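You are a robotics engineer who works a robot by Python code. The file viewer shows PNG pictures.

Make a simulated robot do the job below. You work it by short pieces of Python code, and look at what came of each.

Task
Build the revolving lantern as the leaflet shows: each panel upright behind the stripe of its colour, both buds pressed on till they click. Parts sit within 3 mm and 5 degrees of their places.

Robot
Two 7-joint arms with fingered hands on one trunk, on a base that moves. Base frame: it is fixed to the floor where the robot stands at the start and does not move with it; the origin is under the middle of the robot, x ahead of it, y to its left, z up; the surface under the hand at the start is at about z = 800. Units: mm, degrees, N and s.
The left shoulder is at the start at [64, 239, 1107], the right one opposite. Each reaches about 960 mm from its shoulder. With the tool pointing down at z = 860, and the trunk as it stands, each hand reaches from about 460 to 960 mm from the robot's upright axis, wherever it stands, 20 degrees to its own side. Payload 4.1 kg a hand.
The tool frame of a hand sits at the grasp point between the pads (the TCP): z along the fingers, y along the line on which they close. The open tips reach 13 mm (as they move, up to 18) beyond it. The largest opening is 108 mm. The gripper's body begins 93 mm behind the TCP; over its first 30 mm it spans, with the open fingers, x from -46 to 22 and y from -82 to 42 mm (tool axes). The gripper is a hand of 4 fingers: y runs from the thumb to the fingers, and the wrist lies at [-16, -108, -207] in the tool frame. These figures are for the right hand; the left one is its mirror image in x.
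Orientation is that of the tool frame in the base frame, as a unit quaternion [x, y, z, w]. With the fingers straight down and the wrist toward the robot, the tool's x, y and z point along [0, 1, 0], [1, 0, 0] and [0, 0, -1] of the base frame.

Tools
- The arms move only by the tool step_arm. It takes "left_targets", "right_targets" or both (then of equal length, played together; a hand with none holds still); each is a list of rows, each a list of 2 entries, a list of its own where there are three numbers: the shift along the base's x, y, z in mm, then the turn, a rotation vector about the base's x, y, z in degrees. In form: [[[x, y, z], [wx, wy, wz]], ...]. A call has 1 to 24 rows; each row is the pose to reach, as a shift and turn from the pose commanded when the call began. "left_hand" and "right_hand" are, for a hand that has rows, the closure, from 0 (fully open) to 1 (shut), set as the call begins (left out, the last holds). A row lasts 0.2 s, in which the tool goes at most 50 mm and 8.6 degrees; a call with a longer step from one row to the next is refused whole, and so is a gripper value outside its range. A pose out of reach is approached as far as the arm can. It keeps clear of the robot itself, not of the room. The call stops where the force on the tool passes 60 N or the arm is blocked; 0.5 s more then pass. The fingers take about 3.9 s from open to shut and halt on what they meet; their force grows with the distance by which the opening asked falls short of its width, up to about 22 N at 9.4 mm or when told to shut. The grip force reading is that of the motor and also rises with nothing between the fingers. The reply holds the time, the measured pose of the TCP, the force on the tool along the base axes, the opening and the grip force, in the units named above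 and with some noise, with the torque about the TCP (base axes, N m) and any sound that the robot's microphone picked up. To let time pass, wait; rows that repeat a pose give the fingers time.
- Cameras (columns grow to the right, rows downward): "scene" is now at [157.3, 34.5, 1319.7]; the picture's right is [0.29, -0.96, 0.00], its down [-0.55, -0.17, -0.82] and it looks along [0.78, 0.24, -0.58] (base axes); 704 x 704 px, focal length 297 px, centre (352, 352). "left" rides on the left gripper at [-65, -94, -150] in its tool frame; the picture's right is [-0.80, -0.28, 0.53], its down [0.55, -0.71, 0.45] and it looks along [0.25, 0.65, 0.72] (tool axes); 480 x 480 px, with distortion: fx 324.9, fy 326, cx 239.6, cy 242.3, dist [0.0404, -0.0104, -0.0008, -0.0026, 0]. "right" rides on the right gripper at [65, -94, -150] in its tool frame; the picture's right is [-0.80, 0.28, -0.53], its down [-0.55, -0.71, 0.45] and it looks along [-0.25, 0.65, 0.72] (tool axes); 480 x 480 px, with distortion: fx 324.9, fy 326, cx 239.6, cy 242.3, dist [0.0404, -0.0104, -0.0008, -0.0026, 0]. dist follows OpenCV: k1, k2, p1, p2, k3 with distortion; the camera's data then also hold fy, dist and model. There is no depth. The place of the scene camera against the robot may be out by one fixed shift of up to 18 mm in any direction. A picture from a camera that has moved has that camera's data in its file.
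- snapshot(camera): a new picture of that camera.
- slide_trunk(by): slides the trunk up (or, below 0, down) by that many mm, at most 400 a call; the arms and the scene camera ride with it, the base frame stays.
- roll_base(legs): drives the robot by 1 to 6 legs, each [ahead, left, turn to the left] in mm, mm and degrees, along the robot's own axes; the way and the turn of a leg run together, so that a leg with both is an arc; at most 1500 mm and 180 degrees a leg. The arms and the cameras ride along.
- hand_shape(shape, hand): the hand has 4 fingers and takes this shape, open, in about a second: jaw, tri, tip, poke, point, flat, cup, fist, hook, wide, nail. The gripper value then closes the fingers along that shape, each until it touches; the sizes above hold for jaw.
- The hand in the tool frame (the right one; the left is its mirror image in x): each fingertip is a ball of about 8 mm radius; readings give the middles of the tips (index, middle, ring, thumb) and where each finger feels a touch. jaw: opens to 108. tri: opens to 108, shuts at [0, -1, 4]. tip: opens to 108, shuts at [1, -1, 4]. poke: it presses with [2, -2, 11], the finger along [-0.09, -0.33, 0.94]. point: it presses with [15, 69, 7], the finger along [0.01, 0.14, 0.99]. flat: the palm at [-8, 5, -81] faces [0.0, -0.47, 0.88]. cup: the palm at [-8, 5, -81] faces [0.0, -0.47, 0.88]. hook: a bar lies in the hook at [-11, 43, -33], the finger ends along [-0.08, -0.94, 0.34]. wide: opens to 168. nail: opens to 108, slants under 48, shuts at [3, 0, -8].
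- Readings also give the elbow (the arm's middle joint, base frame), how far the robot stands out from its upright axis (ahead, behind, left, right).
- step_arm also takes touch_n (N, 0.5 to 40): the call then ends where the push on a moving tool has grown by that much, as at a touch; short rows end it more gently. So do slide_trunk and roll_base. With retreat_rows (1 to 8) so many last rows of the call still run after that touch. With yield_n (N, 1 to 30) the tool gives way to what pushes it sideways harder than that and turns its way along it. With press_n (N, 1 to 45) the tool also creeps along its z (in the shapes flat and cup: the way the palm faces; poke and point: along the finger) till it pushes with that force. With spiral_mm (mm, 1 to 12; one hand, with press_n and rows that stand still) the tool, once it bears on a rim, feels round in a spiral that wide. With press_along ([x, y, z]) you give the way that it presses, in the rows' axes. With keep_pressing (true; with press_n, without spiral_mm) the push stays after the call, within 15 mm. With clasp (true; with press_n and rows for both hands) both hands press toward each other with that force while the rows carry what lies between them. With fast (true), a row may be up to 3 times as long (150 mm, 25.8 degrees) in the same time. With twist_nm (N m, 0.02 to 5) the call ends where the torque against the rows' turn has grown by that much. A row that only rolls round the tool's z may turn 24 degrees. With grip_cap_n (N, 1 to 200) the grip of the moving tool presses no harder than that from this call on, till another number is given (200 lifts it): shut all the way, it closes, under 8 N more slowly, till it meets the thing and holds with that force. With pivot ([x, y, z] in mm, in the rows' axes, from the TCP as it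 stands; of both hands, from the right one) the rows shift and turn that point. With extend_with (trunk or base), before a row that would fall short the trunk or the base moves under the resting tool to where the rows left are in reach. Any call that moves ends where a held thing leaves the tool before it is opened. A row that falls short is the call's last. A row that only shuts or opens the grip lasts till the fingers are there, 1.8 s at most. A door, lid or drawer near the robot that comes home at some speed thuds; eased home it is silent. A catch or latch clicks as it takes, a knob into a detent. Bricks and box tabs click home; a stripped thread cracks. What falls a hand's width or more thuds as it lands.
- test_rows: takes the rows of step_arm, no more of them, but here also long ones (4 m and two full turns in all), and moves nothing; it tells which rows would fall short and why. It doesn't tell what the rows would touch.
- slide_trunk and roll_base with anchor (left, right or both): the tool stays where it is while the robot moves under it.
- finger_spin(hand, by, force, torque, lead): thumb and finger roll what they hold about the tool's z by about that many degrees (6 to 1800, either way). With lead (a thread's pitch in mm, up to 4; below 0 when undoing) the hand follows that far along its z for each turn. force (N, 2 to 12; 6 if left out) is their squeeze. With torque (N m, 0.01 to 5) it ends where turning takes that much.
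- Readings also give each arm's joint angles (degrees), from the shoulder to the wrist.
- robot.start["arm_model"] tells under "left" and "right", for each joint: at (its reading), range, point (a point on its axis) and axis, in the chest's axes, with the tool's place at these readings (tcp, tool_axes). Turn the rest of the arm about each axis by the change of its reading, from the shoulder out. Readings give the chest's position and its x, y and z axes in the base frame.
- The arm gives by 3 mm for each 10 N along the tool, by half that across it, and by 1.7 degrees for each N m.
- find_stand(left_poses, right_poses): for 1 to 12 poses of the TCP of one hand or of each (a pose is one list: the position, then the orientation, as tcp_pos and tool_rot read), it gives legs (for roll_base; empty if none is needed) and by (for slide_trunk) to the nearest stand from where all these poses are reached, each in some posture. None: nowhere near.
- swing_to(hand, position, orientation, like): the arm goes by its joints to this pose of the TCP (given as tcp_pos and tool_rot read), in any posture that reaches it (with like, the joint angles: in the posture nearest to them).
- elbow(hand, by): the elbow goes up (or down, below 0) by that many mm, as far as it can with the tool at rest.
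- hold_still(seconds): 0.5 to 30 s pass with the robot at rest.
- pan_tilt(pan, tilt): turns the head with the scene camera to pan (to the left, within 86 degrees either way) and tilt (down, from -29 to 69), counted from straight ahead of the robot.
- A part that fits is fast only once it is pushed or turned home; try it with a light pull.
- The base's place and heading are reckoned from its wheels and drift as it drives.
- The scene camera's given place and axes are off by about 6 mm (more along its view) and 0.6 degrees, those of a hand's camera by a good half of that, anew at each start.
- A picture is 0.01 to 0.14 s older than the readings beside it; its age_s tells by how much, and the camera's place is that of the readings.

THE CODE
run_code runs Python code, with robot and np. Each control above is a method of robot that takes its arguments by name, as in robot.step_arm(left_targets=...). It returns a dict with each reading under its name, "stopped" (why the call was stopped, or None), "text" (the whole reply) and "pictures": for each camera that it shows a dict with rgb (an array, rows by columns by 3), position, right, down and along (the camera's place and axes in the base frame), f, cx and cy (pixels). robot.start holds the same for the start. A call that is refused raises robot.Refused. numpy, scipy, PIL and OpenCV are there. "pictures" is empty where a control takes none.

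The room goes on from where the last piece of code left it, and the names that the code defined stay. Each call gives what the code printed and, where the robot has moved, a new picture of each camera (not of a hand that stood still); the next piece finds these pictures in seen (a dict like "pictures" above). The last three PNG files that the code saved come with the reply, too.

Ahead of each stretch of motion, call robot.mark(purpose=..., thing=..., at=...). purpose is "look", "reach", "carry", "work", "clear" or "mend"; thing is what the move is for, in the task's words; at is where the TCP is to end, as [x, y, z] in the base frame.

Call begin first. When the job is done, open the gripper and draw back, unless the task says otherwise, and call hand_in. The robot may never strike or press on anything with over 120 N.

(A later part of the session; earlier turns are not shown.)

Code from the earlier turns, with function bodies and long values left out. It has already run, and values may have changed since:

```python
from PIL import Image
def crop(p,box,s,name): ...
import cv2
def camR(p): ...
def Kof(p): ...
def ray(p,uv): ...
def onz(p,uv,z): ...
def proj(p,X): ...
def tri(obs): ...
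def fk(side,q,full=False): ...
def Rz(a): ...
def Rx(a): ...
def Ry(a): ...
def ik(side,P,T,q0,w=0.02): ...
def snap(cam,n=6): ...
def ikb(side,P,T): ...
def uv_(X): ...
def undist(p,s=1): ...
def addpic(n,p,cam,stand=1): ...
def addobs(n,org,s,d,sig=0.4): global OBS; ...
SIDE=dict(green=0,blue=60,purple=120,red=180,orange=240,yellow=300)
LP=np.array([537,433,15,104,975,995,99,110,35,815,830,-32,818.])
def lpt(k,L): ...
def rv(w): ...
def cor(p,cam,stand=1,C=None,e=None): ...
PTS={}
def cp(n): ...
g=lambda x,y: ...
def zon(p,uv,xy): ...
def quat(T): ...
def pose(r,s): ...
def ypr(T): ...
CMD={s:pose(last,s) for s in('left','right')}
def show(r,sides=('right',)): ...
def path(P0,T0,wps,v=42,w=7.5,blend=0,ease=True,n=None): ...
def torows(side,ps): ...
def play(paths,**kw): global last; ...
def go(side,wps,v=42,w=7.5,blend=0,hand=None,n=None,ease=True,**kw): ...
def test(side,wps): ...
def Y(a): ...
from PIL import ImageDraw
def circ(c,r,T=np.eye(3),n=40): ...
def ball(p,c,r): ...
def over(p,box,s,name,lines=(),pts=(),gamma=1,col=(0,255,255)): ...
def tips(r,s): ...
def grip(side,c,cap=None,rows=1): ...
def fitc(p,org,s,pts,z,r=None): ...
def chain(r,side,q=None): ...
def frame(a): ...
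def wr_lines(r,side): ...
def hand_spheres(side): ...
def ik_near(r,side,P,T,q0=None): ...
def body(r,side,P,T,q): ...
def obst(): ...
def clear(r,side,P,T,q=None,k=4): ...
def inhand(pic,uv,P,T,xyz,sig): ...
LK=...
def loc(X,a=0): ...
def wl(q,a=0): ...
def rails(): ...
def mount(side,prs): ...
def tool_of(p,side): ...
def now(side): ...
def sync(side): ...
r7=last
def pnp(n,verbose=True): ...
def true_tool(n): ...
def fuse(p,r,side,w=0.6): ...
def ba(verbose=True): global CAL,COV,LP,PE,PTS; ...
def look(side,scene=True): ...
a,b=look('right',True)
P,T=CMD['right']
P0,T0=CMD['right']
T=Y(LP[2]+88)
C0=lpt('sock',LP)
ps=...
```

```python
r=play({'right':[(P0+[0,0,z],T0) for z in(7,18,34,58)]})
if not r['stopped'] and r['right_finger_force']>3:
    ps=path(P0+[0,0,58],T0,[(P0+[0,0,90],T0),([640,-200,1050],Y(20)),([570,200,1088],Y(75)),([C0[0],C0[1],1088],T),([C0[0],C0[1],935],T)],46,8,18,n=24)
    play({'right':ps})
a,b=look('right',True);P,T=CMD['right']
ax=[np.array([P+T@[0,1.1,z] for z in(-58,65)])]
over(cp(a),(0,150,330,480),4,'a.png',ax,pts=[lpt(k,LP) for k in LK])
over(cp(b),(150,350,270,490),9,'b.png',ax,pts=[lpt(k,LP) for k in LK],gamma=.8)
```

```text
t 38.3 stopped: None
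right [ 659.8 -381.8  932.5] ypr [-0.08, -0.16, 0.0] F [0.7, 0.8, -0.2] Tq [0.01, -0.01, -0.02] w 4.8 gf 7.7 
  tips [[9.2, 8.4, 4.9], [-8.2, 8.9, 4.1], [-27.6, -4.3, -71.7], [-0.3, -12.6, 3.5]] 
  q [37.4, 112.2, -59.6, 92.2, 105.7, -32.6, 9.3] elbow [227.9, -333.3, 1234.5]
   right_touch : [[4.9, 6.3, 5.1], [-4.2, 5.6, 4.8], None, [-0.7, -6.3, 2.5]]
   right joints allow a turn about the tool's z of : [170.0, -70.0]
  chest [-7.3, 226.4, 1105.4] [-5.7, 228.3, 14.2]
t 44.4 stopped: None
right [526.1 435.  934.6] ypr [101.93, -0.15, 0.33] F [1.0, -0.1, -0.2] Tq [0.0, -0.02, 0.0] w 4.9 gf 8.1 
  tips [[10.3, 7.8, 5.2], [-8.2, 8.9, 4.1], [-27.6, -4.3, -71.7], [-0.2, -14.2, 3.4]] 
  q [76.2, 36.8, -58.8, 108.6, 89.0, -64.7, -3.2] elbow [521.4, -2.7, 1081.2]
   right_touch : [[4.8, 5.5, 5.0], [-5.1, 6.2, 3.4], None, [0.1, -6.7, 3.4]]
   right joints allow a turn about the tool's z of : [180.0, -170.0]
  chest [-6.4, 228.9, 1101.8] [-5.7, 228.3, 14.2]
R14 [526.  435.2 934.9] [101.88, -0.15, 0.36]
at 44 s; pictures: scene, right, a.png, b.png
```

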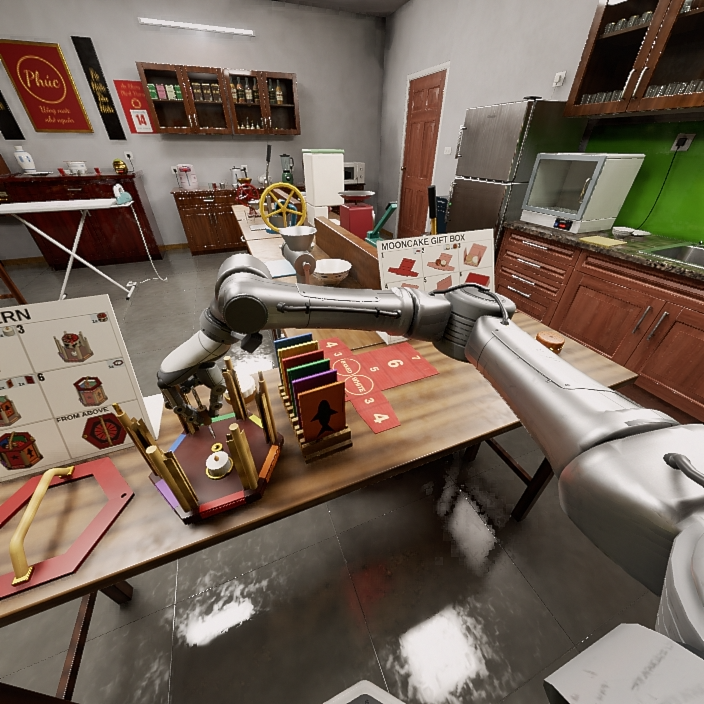

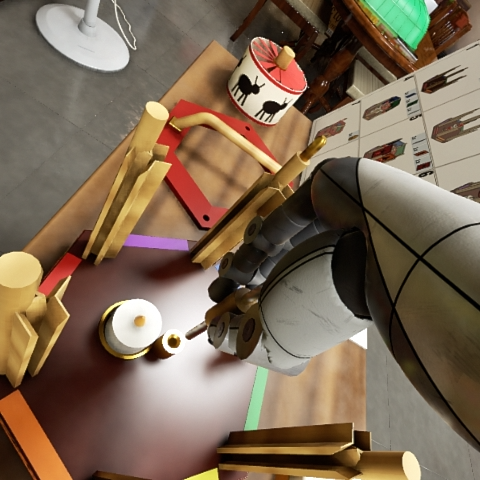

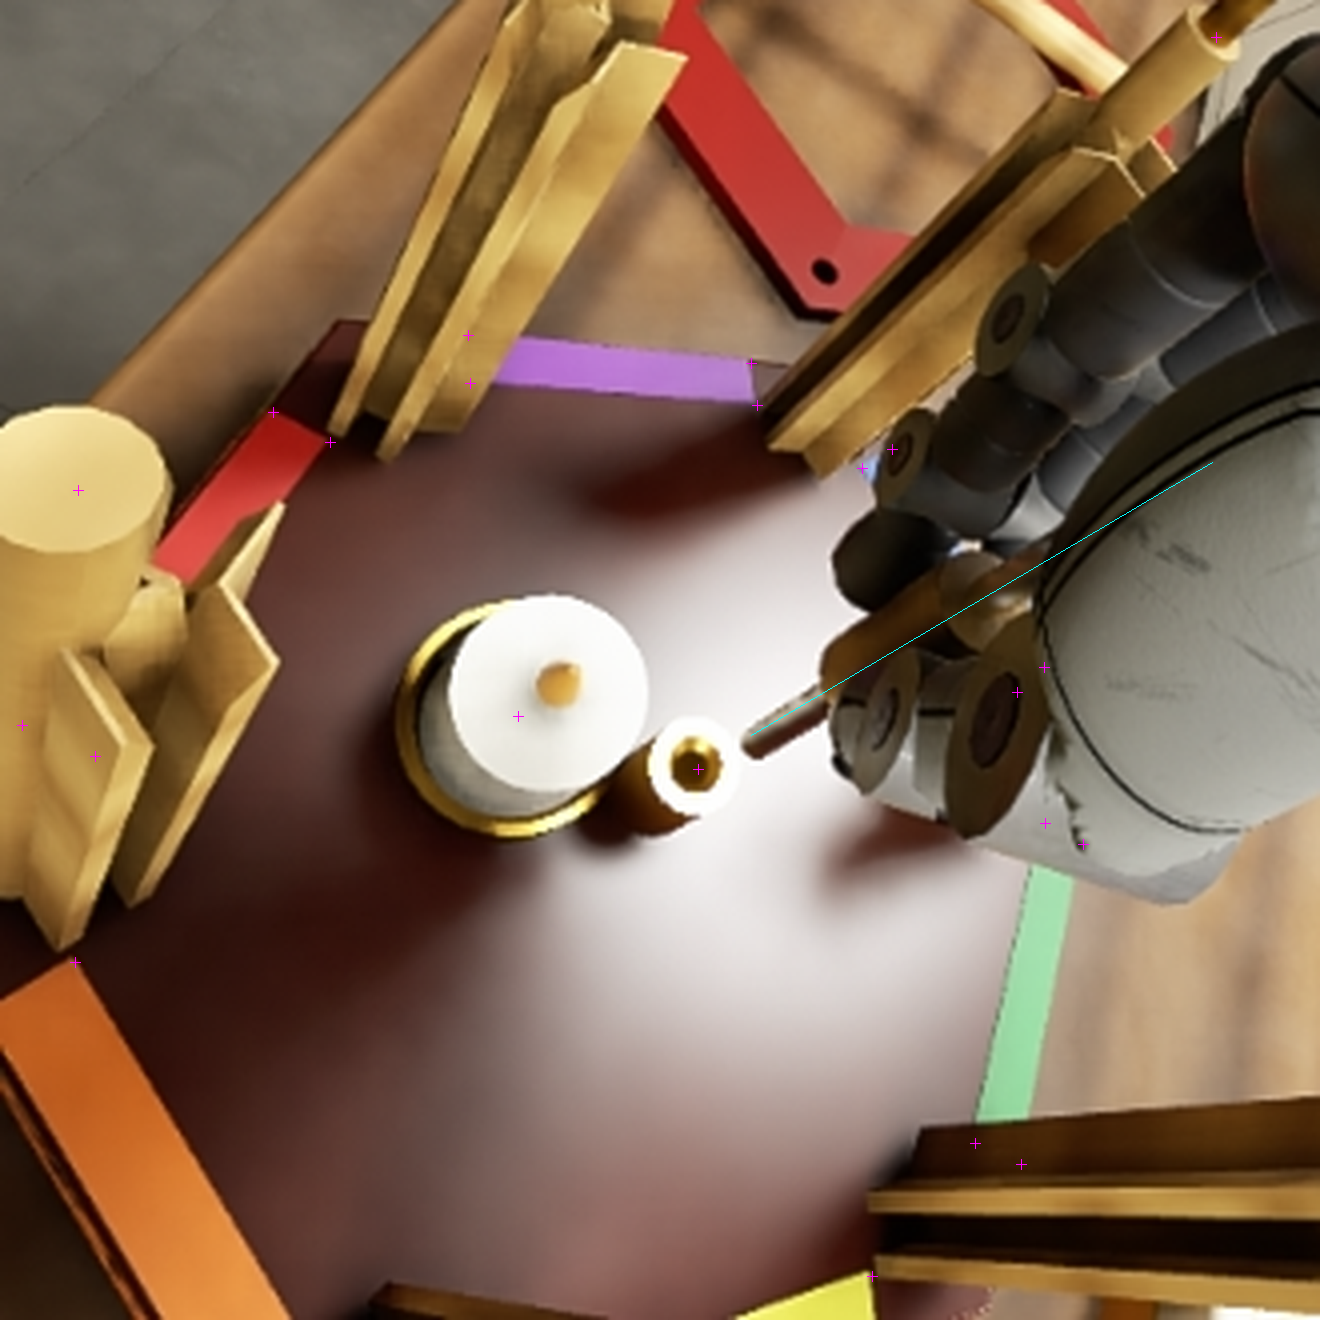

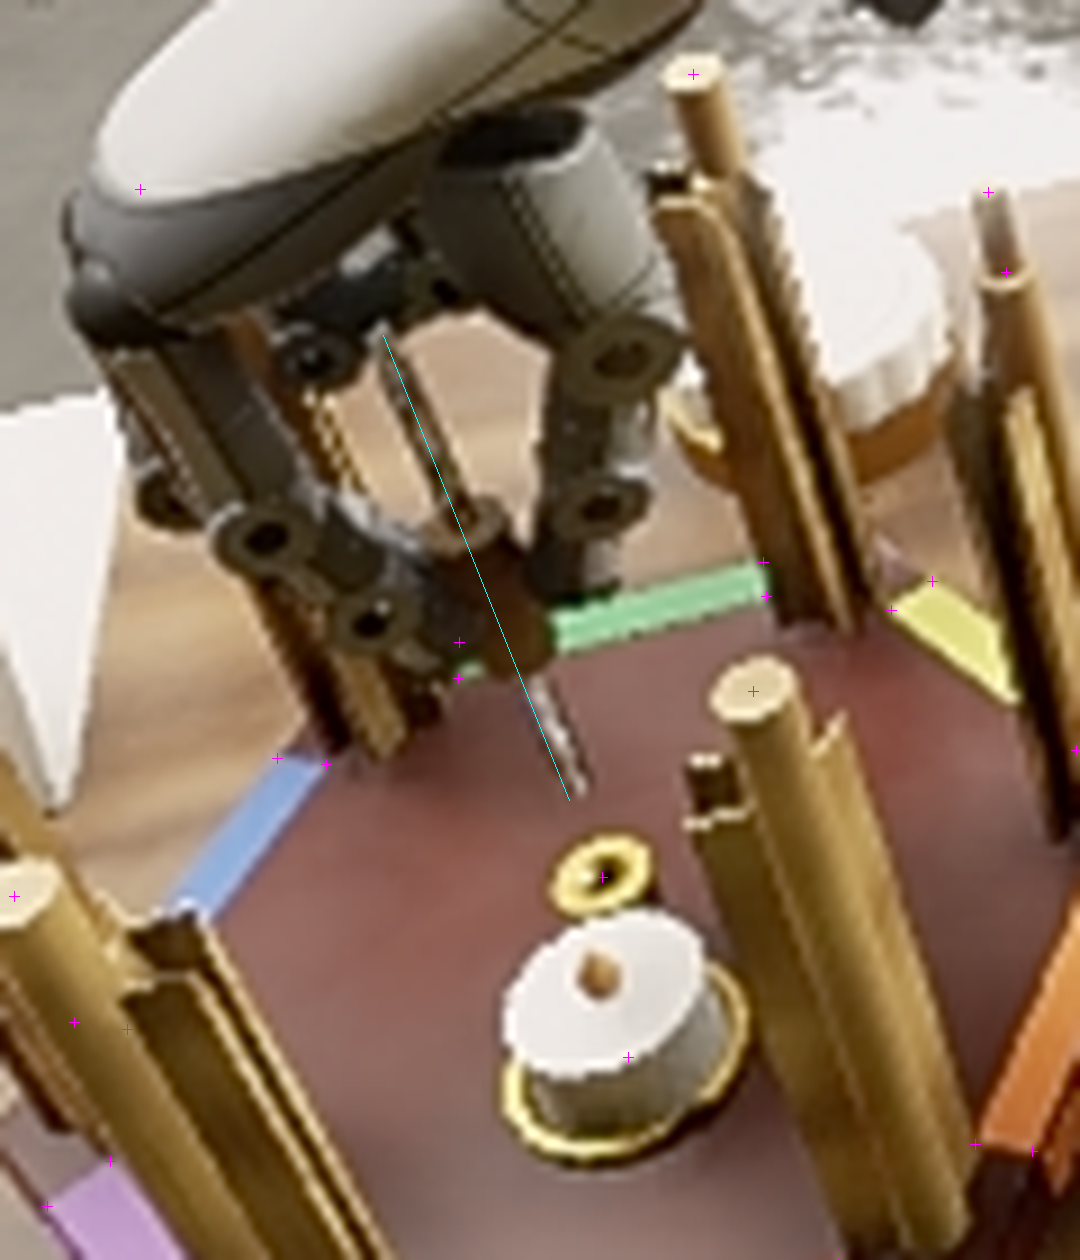

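```python
addobs('R14',(0,150),4,{'red_i-':(327,439),'red_o-':(271,409),'purple_o-':(750,359),'purple_i-':(756,403),'orange_i-':(73,957),'yellow_i+':(870,1271),'sock':(695,766),'holeR':(825,271),'g150pi':(686,58),'g210oi':(279,660)})
addobs('R14',(0,150),4,{'P210':(72,478),'P90':(1215,33)},0.9);addobs('R14',(0,0),1,{'P150':(156.5,110),'pegL':(321,140.5)},0.9)
addobs('S14',(150,350),9,{'P330':(694,74),'P210':(753,690),'sock':(602,877),'purple_i-':(111,1158),'purple_o-':(47,1205),'yellow_i+':(890,611),'yellow_o+':(931,582),'blue_i-':(327,764),'blue_o-':(279,758)})
ba(['R12','R14','S14'])
P,T=true_tool('R14');print(P,ypr(T))
cr=cp('R14');cs=cp('S14');fr=lambda x,y:(x/4,150+y/4);fs=lambda x,y:(150+x/9,350+y/9)
for n,u,v,dz in[('bot',(755,744),(579,788),-64),('sleeve',(987,600),(463,524),9.7)]:
    X=tri([(cr,fr(*u)),(cs,fs(*v))]);print(n,X,onz(cr,fr(*u),P[2]+dz),onz(cs,fs(*v),P[2]+dz))
print(onz(cs,fs(378,338),P[2]+57.7),lpt('sock',LP),onz(cr,fr(695,766),LP[10]))
print('candle',fitc(cr,(0,150),4,[(448,692),(550,594),(648,692),(548,790)],LP[9]+25.5),lpt('ring',LP))
```

```text
R12 4 rms 0.14 [0.14, -0.1, -0.07, 0.01, -0.01, -0.01] []
R14 14 rms 0.58 [0.64, -0.24, 0.19, 0.0, 0.02, -0.02] [('pegL', [1.9, -1.4])]
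S14 9 rms 0.10 [-0.13, -0.07, 0.07, -0.01, -0.01, 0.01] []
scene [-2.58, 1.53, 3.12, 0.19, 0.0, 0.14] [1.22, 3.23, 2.54, 0.07, 0.09, 0.07]
left [1.15, 3.29, -3.71, -0.0, 0.14, 0.14] [1.34, 1.35, 1.65, 0.11, 0.1, 0.1]
right [1.21, -0.02, -2.25, -0.09, -0.0, -0.0] [0.79, 0.76, 1.25, 0.07, 0.07, 0.08]
{'cx': (525.22, 0.64), 'cy': (435.81, 0.63), 'yaw': (14.08, 0.1), 'Rp': (103.32, 0.21), 'zpost': (975.52, 1.47), 'zpeg': (994.65, 1.48), 'ai': (90.51, 0.19), 'ao': (102.29, 0.22), 'h': (34.11, 0.09), 'zs': (824.5, 1.58), 'zsock': (845.49, 1.61), 'rx': (-32.77, 0.51), 'zring': (828.94, 1.95)}
[526.6 434.9 935.1] [101.9  -0.2   0.4]
bot (array([527.3, 434.7, 870.7]), [array([-0.1,  0.1]), array([-0., -0.])]) [527.3 434.6 871.1] [526.9 434.4 871.1]
sleeve (array([527.3, 436.3, 945.5]), [array([-0.2,  0.1]), array([-0., -0.])]) [527.6 437.  944.8] [528.  436.6 944.8]
[525.7 436.9 992.8] [525.2 435.8 845.5] [525.3 435.7 845.5]
candle (array([494.7, 427.3, 850. ]), np.float64(17.99), array([552.3, 688.5]), np.float64(0.05)) [493.4 427.8 828.9]
at 44 s; pictures: none, as the robot has not moved
```

```python
CMD['right']=true_tool('R14');P,T=CMD['right'];T1=Rx(1.2)@T;xy=P[:2]+[-1.9,-.25]
ps=[(np.r_[P[:2]*.5+xy*.5,930.3],Rx(.6)@T)]+[(np.r_[xy,z],T1) for z in(925.5,920.6,915.7,911,907,903,899,895,892,889.5,887.5,885.5,884)]
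play({'right':ps},touch_n=3)
a,b=look('right',True);P,T=CMD['right']
C0=lpt('sock',LP);ax=[np.array([C0+[0,0,z] for z in(0,101)])]
over(cp(a),(130,240,310,400),6,'a.png',ax,pts=[lpt(k,LP) for k in LK])
over(cp(b),(150,350,270,490),9,'b.png',ax,pts=[lpt(k,LP) for k in LK],gamma=.8)
```

```text
t 47.8 stopped: stopped in row 14 (right hand): the force on the tool changed by as much as was asked; the commanded pose now lies on the row's line, as far along as the tool got
right [525.5 434.9 887.6] ypr [102.06, -1.28, 0.1] F [-0.4, -0.5, 0.2] Tq [0.0, 0.0, -0.01] w 5.0 gf 8.2 
  tips [[10.3, 7.8, 5.2], [-8.2, 8.9, 4.1], [-27.6, -4.3, -71.7], [-0.2, -14.2, 3.4]] 
  q [71.5, 36.1, -61.1, 109.4, 84.0, -61.3, -4.1] elbow [512.0, -8.0, 1050.3]
   right_touch : [[5.3, 5.7, 4.4], [-4.7, 6.1, 4.5], None, [-0.1, -6.9, 2.5]]
   right joints allow a turn about the tool's z of : [160.0, -170.0]
   stopped in row 14 (right hand) : the force on the tool changed by as much as was asked; the commanded pose now lies on the row's line, as far along as the tool got
  chest [-6.4, 229.0, 1101.8] [-5.7, 228.3, 14.2]
R15 [525.2 434.8 887.2] [101.98, -1.25, 0.1]
at 48 s; pictures: scene, right, a.png, b.png
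```

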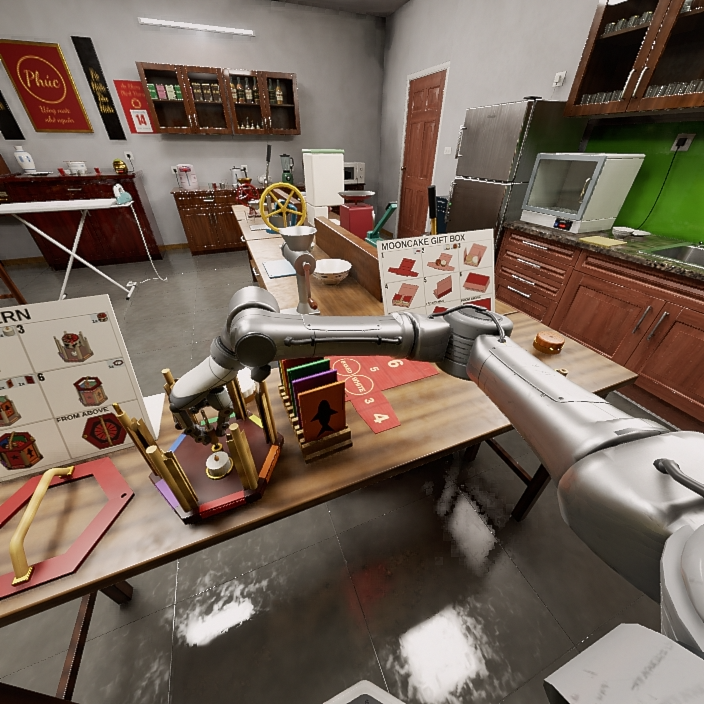

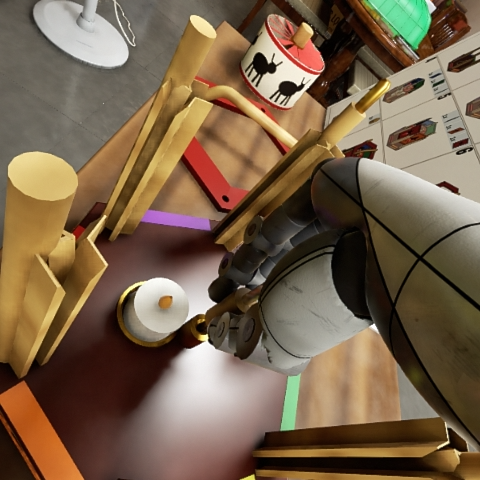

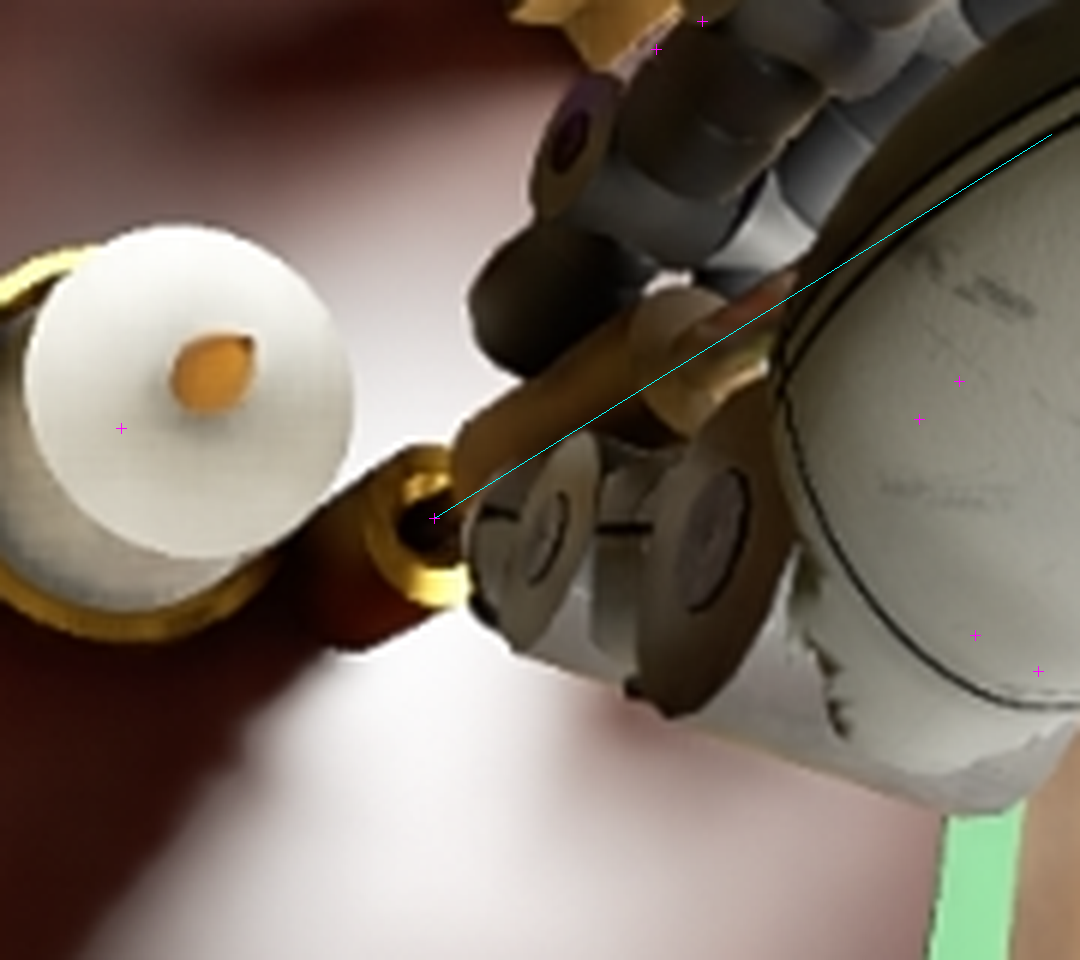

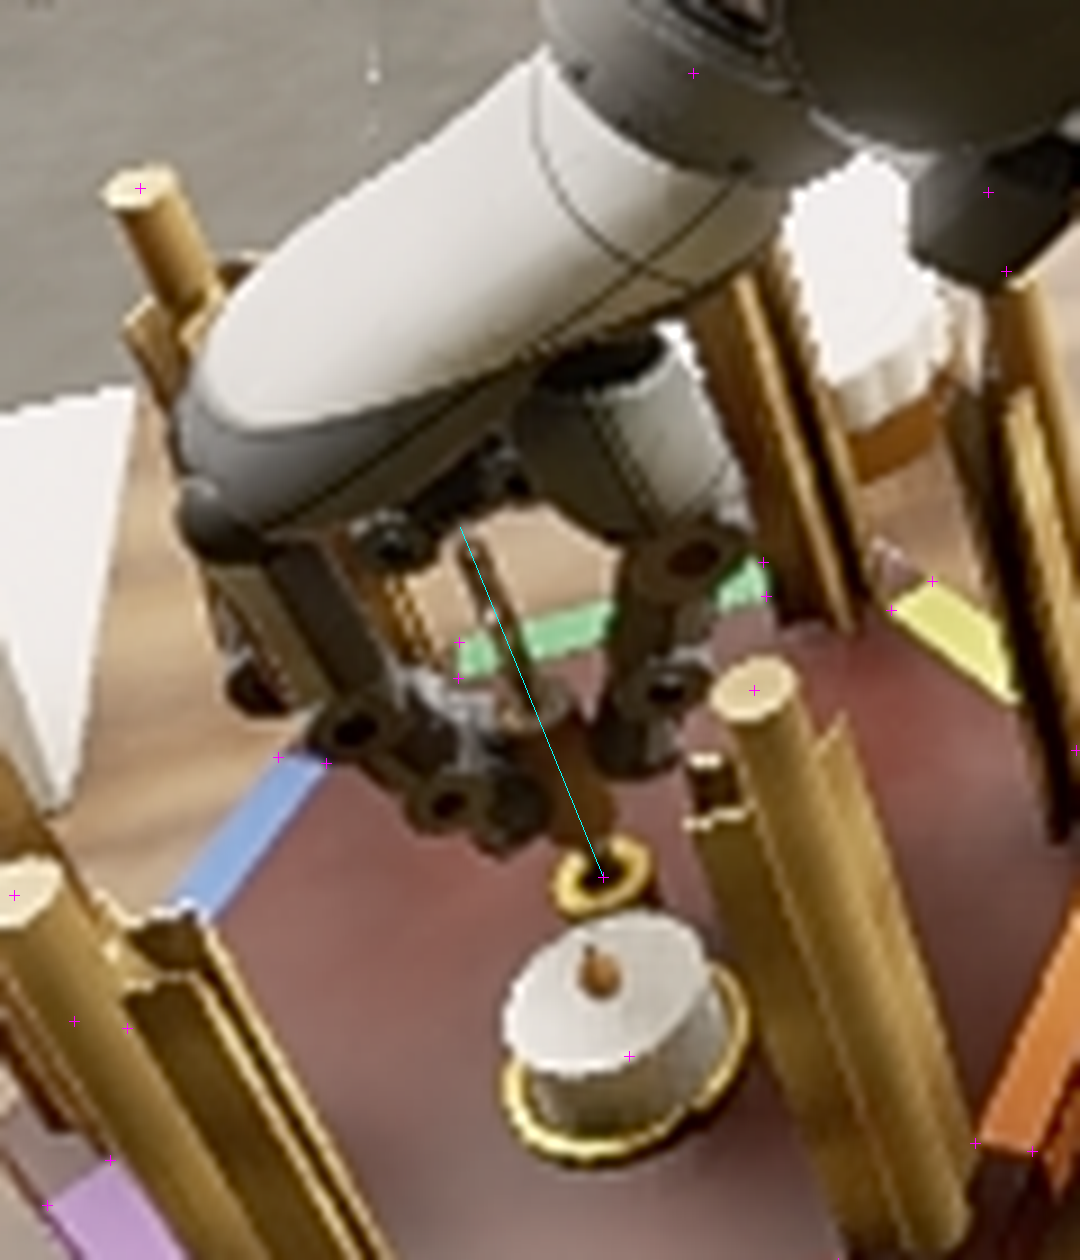

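```python
robot.mark(purpose="clear",thing="the spindle",at=[525,435,1030])
grip('right',0.72)
robot.mark(purpose="reach",thing="the drum",at=[397,878,890])
last=robot.hand_shape(shape='tri',hand='left');show(last,('left',))
a,l,b=look(('right','left'),True)
over(cp('R15'),(220,0,340,120),7,'a.png',pts=[PTS['knob']])
over(cp('R6'),(80,30,250,200),7,'b.png',pts=[PTS['knob'],PTS['holeL']])
over(cp(l),(240,120,480,340),5,'c.png',pts=[PTS['knob'],PTS['holeL']])
for k in PTS:
    if k[:-1] in SIDE or k=='knob': print(k,PTS[k])
```

```text
t 49.2 stopped: None
right [525.5 434.9 887.4] ypr [102.06, -1.28, 0.1] F [0.8, -0.4, -0.5] Tq [0.01, 0.01, -0.04] w 28.9 gf 0.1 
  tips [[9.3, 23.1, 4.9], [-8.3, 22.8, 3.9], [-27.2, -8.0, -61.2], [-1.8, -23.9, 3.5]] 
  q [71.5, 36.1, -61.1, 109.4, 84.0, -61.2, -4.1] elbow [512.2, -12.7, 1045.9]
   left_mean force : [-0.27, -0.04, -0.28]
   right_mean force : [0.14, -0.2, 0.17]
   right joints allow a turn about the tool's z of : [160.0, -170.0]
  chest [-6.4, 229.0, 1101.8] [-5.7, 228.3, 14.2]
t 50.1 stopped: None
left [ 261.5  846.9 1091.5] ypr [14.22, 0.16, 0.02] F [-0.6, 0.2, -0.3] Tq [0.02, 0.0, -0.02] w 105.4 gf 0.1 
  tips [[-10.2, 60.4, 3.7], [9.8, 62.2, 4.5], [27.0, -8.1, -55.7], [7.1, -60.8, 2.0]] 
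  q [-14.9, 82.7, 54.7, 127.6, 91.0, -93.7, 28.8] elbow [-117.5, 843.4, 1078.8]
  chest [-6.4, 229.0, 1101.8] [-5.7, 228.3, 14.2]
R16 [525.2 434.8 887. ] [101.98, -1.25, 0.1]
L16 [ 261.8  847.  1090.8] [14.18, 0.11, -0.02]
orangeL [520.4 274.6 961.5]
orangeR [545.1 193.9 961. ]
purpleL [556.  285.4 960.7]
purpleR [580.5 204.7 960.2]
greenL [590.9 296.3 960.8]
greenR [614.9 215.2 960.8]
redL [622.7 306.6 962.1]
redR [647.6 225.6 961.4]
yellowL [658.3 317.  962. ]
yellowR [682.6 235.9 961.5]
blueL [691.6 327.8 962.5]
blueR [718.  246.3 961. ]
knob [394.7 878.9 896.9]
at 50 s; pictures: scene, right, a.png, b.png, c.png
```

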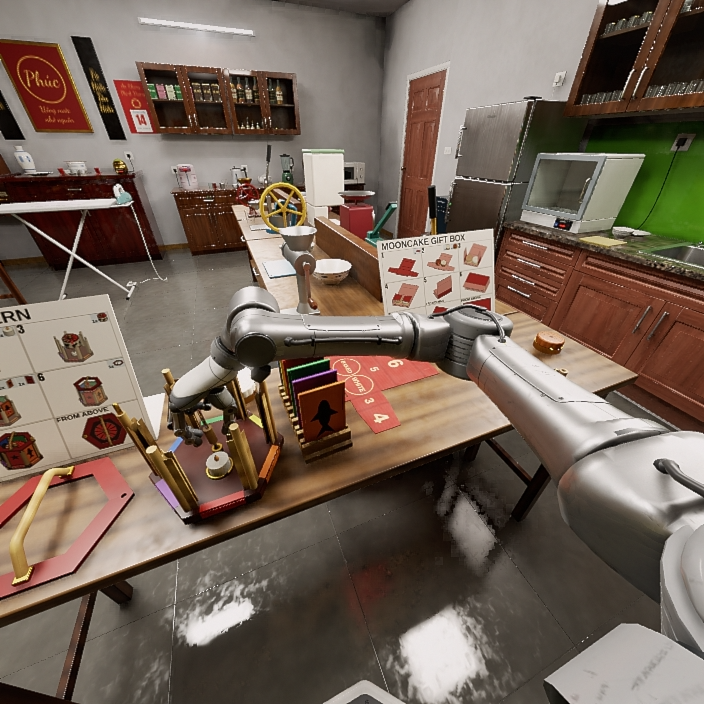

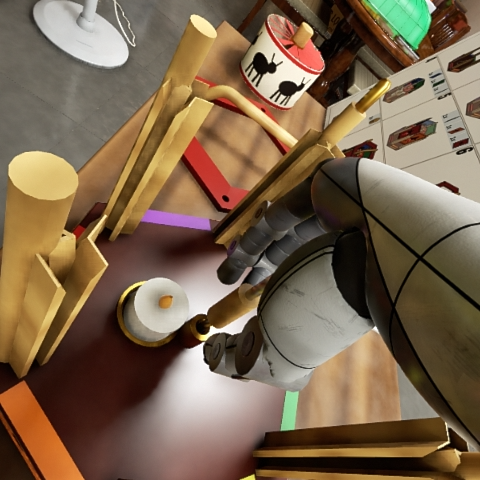

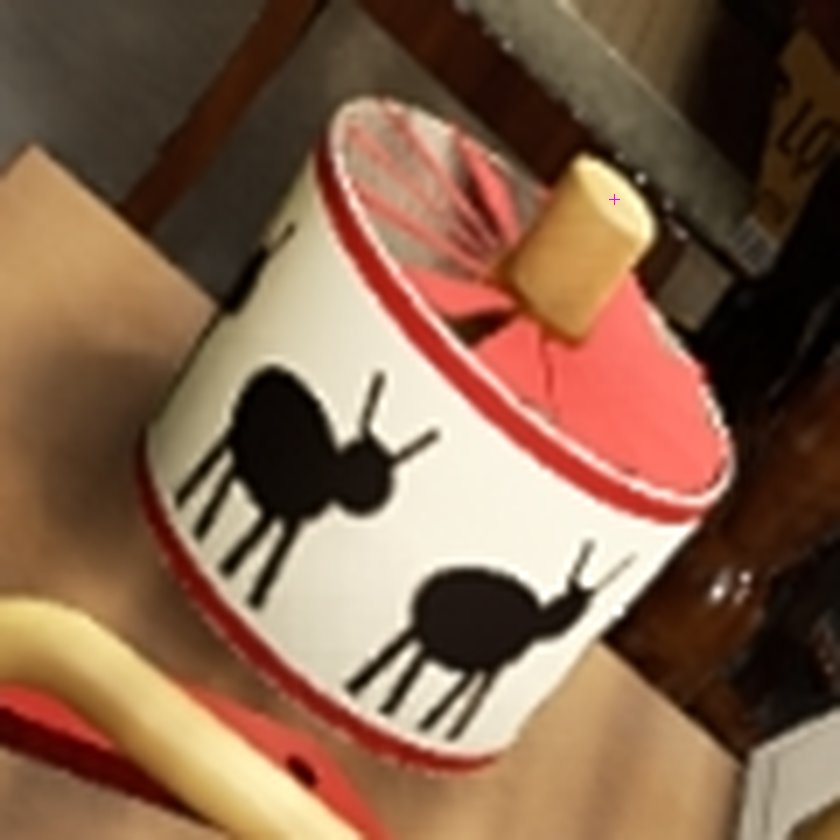

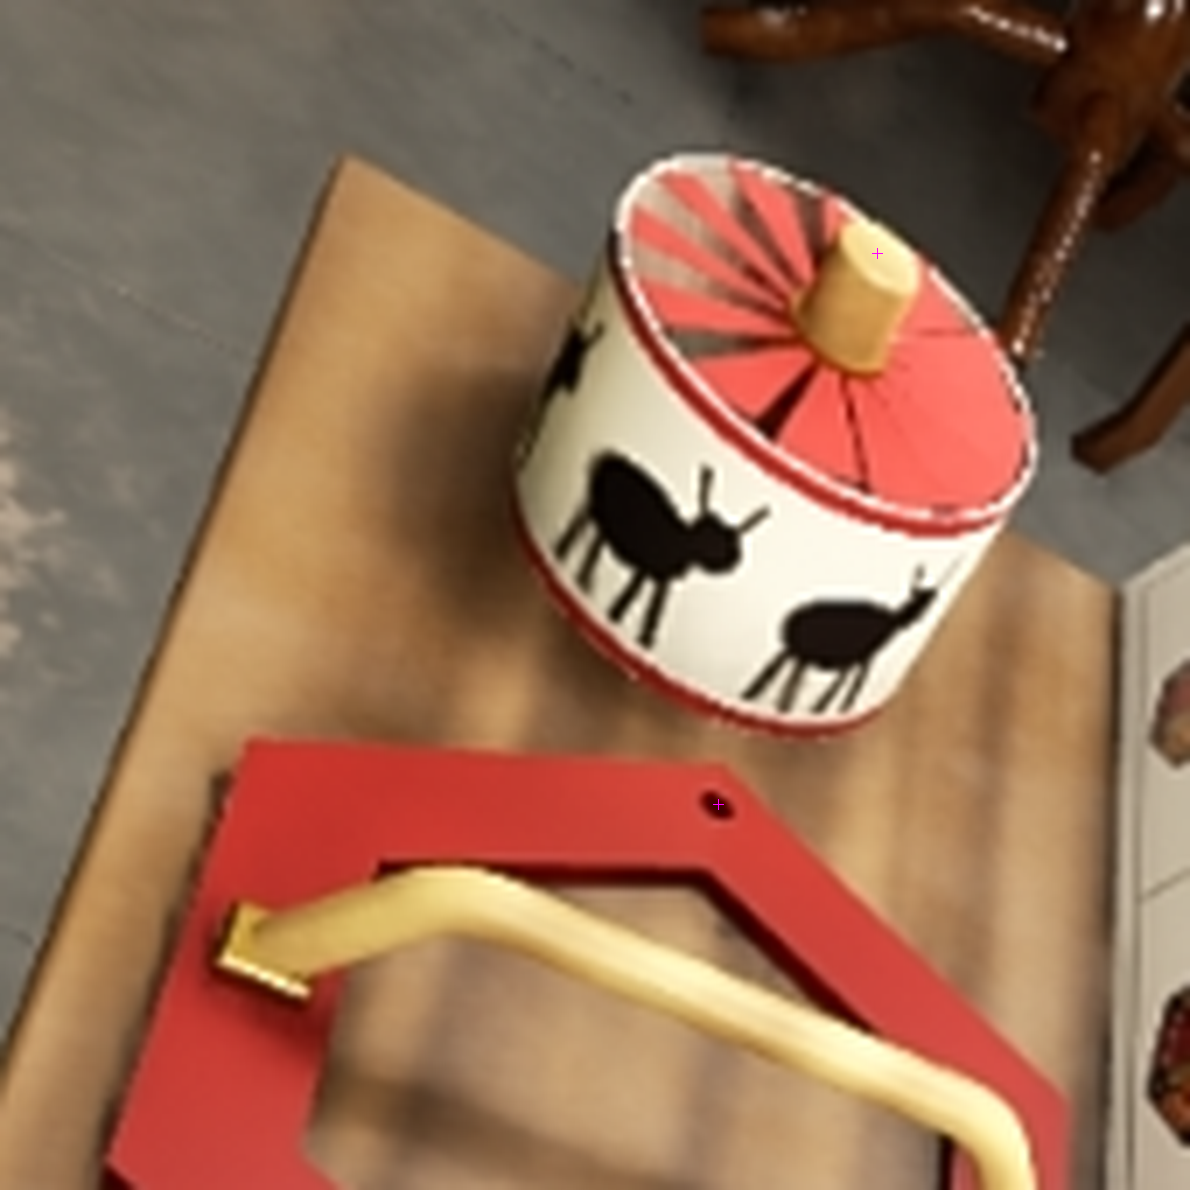

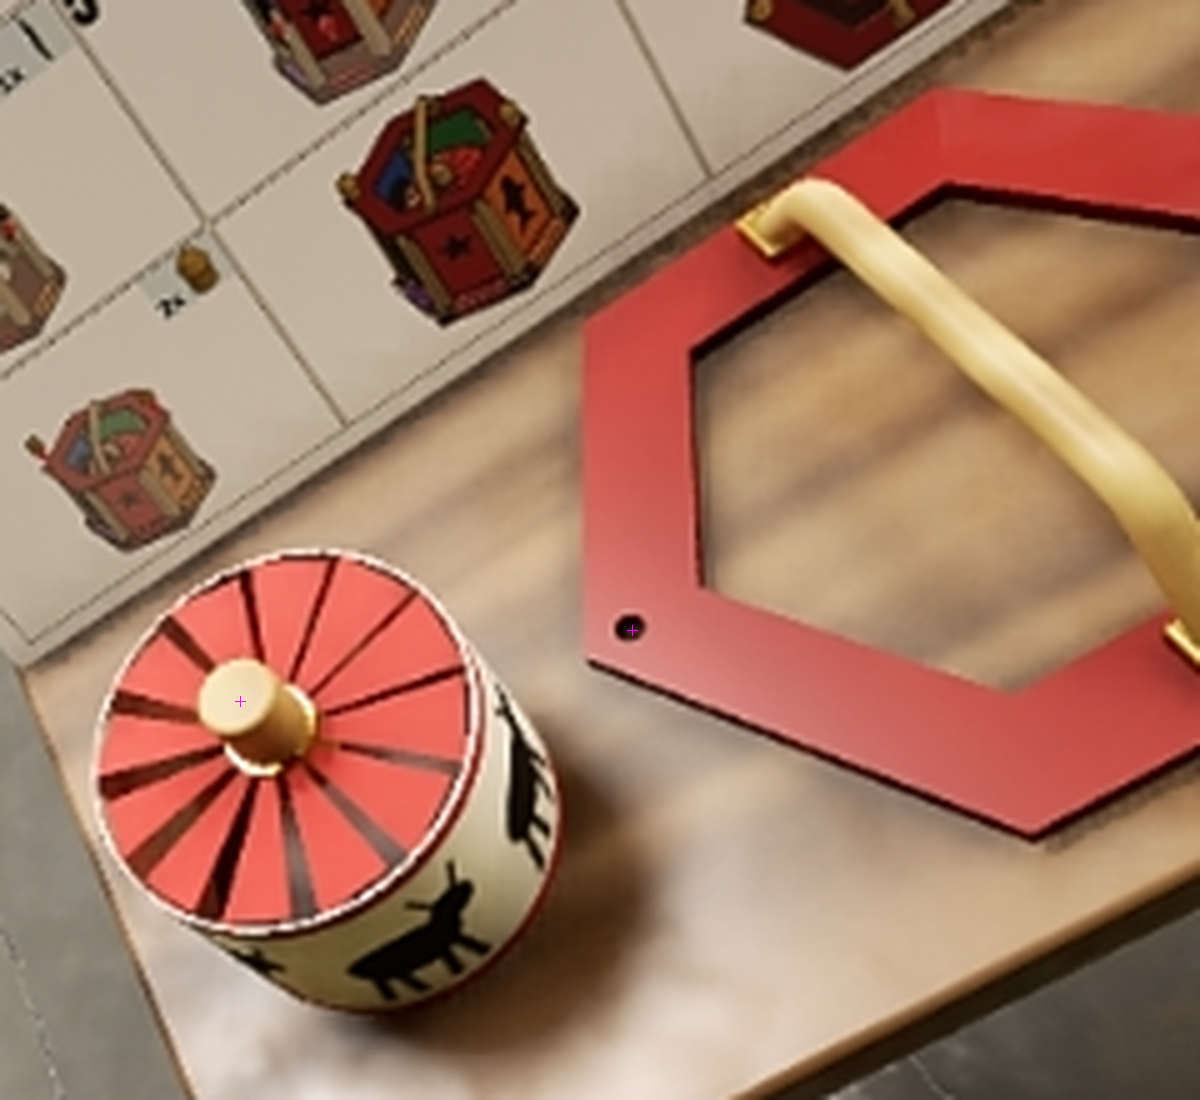

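```python
addobs('L16',(240,120),5,{'lo90':(588,657),'lo30':(584,322),'lo330':(936,88),'lo150':(1032,833),'li30':(691,348),'li90':(701,586),'li150':(1011,692),'li330':(947,183),'holeL':(629,627),'knob':(239,697)})
addobs('R6',(80,30),7,{'lo90':(727,764),'lo150':(250,738),'lo210':(108,1160),'li150':(378,858),'li90':(712,868),'holeL':(717,804),'knob':(881,257),'lo30':(1072,1103)})
addobs('R15',(220,0),7,{'knob':(616,198)})
ba(['L16','L2','L0','R6','R15'])
for k in['knob','holeL','holeR','lo90','lo150','lo30','li90','li150']:print(k,PTS[k])
K=PTS['knob'];cl=cp('L16');c6=cp('R6')
print(fitc(cl,(240,120),5,[(199,703),(243,659),(279,692),(235,736)],K[2]))
for z in(868,872,876):
    print(z,fitc(cl,(240,120),5,[(96,780),(130,660),(220,572),(320,551),(430,600),(480,720),(440,835),(350,912),(250,933),(140,885)],z),fitc(c6,(80,30),7,[(617,225),(650,168),(710,155),(800,178),(960,295),(1034,450),(1000,507),(930,517),(830,480),(720,400),(650,315)],z))
DONE=set()
PB=(PTS['blueL']+PTS['blueR'])/2
for c in SIDE: d=PTS[c+'L']-PTS[c+'R'];print(c,np.degrees(np.arctan2(d[1],d[0]))-90,np.linalg.norm(d),(PTS[c+'L']+PTS[c+'R'])/2)
```

```text
L0 26 rms 0.34 [-0.03, 0.11, -0.12, -0.0, -0.03, 0.0] [('red_i-', [-0.5, -1.1])]
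L2 3 rms 0.15 [0.02, -0.07, -0.0, -0.0, 0.01, -0.01] []
R6 28 rms 0.27 [-0.27, 0.11, 0.2, 0.04, -0.03, -0.02] []
L16 7 rms 0.19 [-0.38, -0.08, 0.03, -0.01, 0.03, -0.01] []
R15 1 rms 0.05 [0.12, -0.02, -0.16, -0.02, -0.01, -0.01] []
scene [-2.95, 1.48, 3.24, 0.18, 0.01, 0.15] [1.18, 3.22, 2.53, 0.07, 0.09, 0.07]
left [1.23, 3.52, -4.24, -0.01, 0.15, 0.16] [1.3, 1.3, 1.6, 0.1, 0.1, 0.1]
right [1.23, -0.01, -2.26, -0.1, -0.01, 0.0] [0.79, 0.76, 1.24, 0.07, 0.07, 0.08]
{'cx': (525.19, 0.63), 'cy': (435.78, 0.62), 'yaw': (14.08, 0.09), 'Rp': (103.3, 0.21), 'zpost': (975.59, 1.47), 'zpeg': (994.72, 1.47), 'ai': (90.5, 0.19), 'ao': (102.28, 0.21), 'h': (34.11, 0.09), 'zs': (824.57, 1.57), 'zsock': (845.56, 1.6), 'rx': (-32.77, 0.51), 'zring': (829.01, 1.94)}
knob [395.2 879.1 896.7]
holeL [426.9 791.2 806.1]
holeR [476.1 590.3 806.2]
lo90 [423.1 804.8 806. ]
lo150 [338.6 723.1 805.8]
lo30 [537.5 772.6 805.5]
li90 [432.4 769.8 806. ]
li150 [373.3 713.3 806.5]
(array([395.3, 879.1, 896.7]), np.float64(11.07), array([238.4, 697.1]), np.float64(0.2))
868 (array([398.4, 881. , 868. ]), np.float64(55.99), array([274.7, 732.6]), np.float64(0.72)) (array([394.7, 890. , 868. ]), np.float64(56.15), array([838.2, 334.5]), np.float64(0.41))
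872 (array([396.1, 879.7, 872. ]), np.float64(55.39), array([274.7, 732.6]), np.float64(0.71)) (array([395.1, 883. , 872. ]), np.float64(55.45), array([838.2, 334.5]), np.float64(0.41))
876 (array([393.8, 878.3, 876. ]), np.float64(54.79), array([274.7, 732.6]), np.float64(0.71)) (array([395.5, 876.1, 876. ]), np.float64(54.74), array([838.2, 334.5]), np.float64(0.4))
green 16.460577716633324 84.54295007474391 [602.8 255.8 960.9]
blue 17.98912958363654 85.6506450142606 [704.7 287.  961.8]
purple 16.825927089555492 84.32643164309962 [568.1 245.1 960.6]
red 17.018223274084377 84.70354799607041 [635.1 266.1 961.9]
orange 17.01377665339305 84.41585442562447 [532.6 234.2 961.4]
yellow 16.65956813108366 84.62089958827836 [670.4 276.4 961.8]
at 50 s; pictures: none, as the robot has not moved
```

```python
def sideview(n,ntool,x0,name,s=9,box=(-70,70,-70,25),gamma=.6):
    P,T=true_tool(ntool);c=cp(n);ys=np.arange(box[0],box[1],1/s);zs=np.arange(box[2],box[3],1/s);YY,ZZ=np.meshgrid(ys,zs)
    X=P+np.stack([np.full(YY.size,x0),YY.ravel(),ZZ.ravel()],1)@T.T;uv=(proj(c,X)-.5).astype(np.float32)
    im=cv2.remap(c['rgb'],uv[:,0].reshape(YY.shape),uv[:,1].reshape(YY.shape),cv2.INTER_CUBIC);im=Image.fromarray((255*(im/255.)**gamma).astype(np.uint8));d=ImageDraw.Draw(im)
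    for y in range(box[0],box[1],10): d.line([(y-box[0])*s,0,(y-box[0])*s,im.height],fill=(0,255,255));d.text(((y-box[0])*s+2,2),str(y),fill=(255,0,0))
    for z in range(box[2],box[3],10): d.line([0,(z-box[2])*s,im.width,(z-box[2])*s],fill=(0,255,255));d.text((2,(z-box[2])*s+2),str(z),fill=(255,0,0))
    im.save(name)
sideview('S14','R14',10,'a.png');sideview('S16','R16',10,'b.png');sideview('S14','R14',0,'c.png')
```

```text
at 50 s; pictures: a.png, b.png, c.png
```

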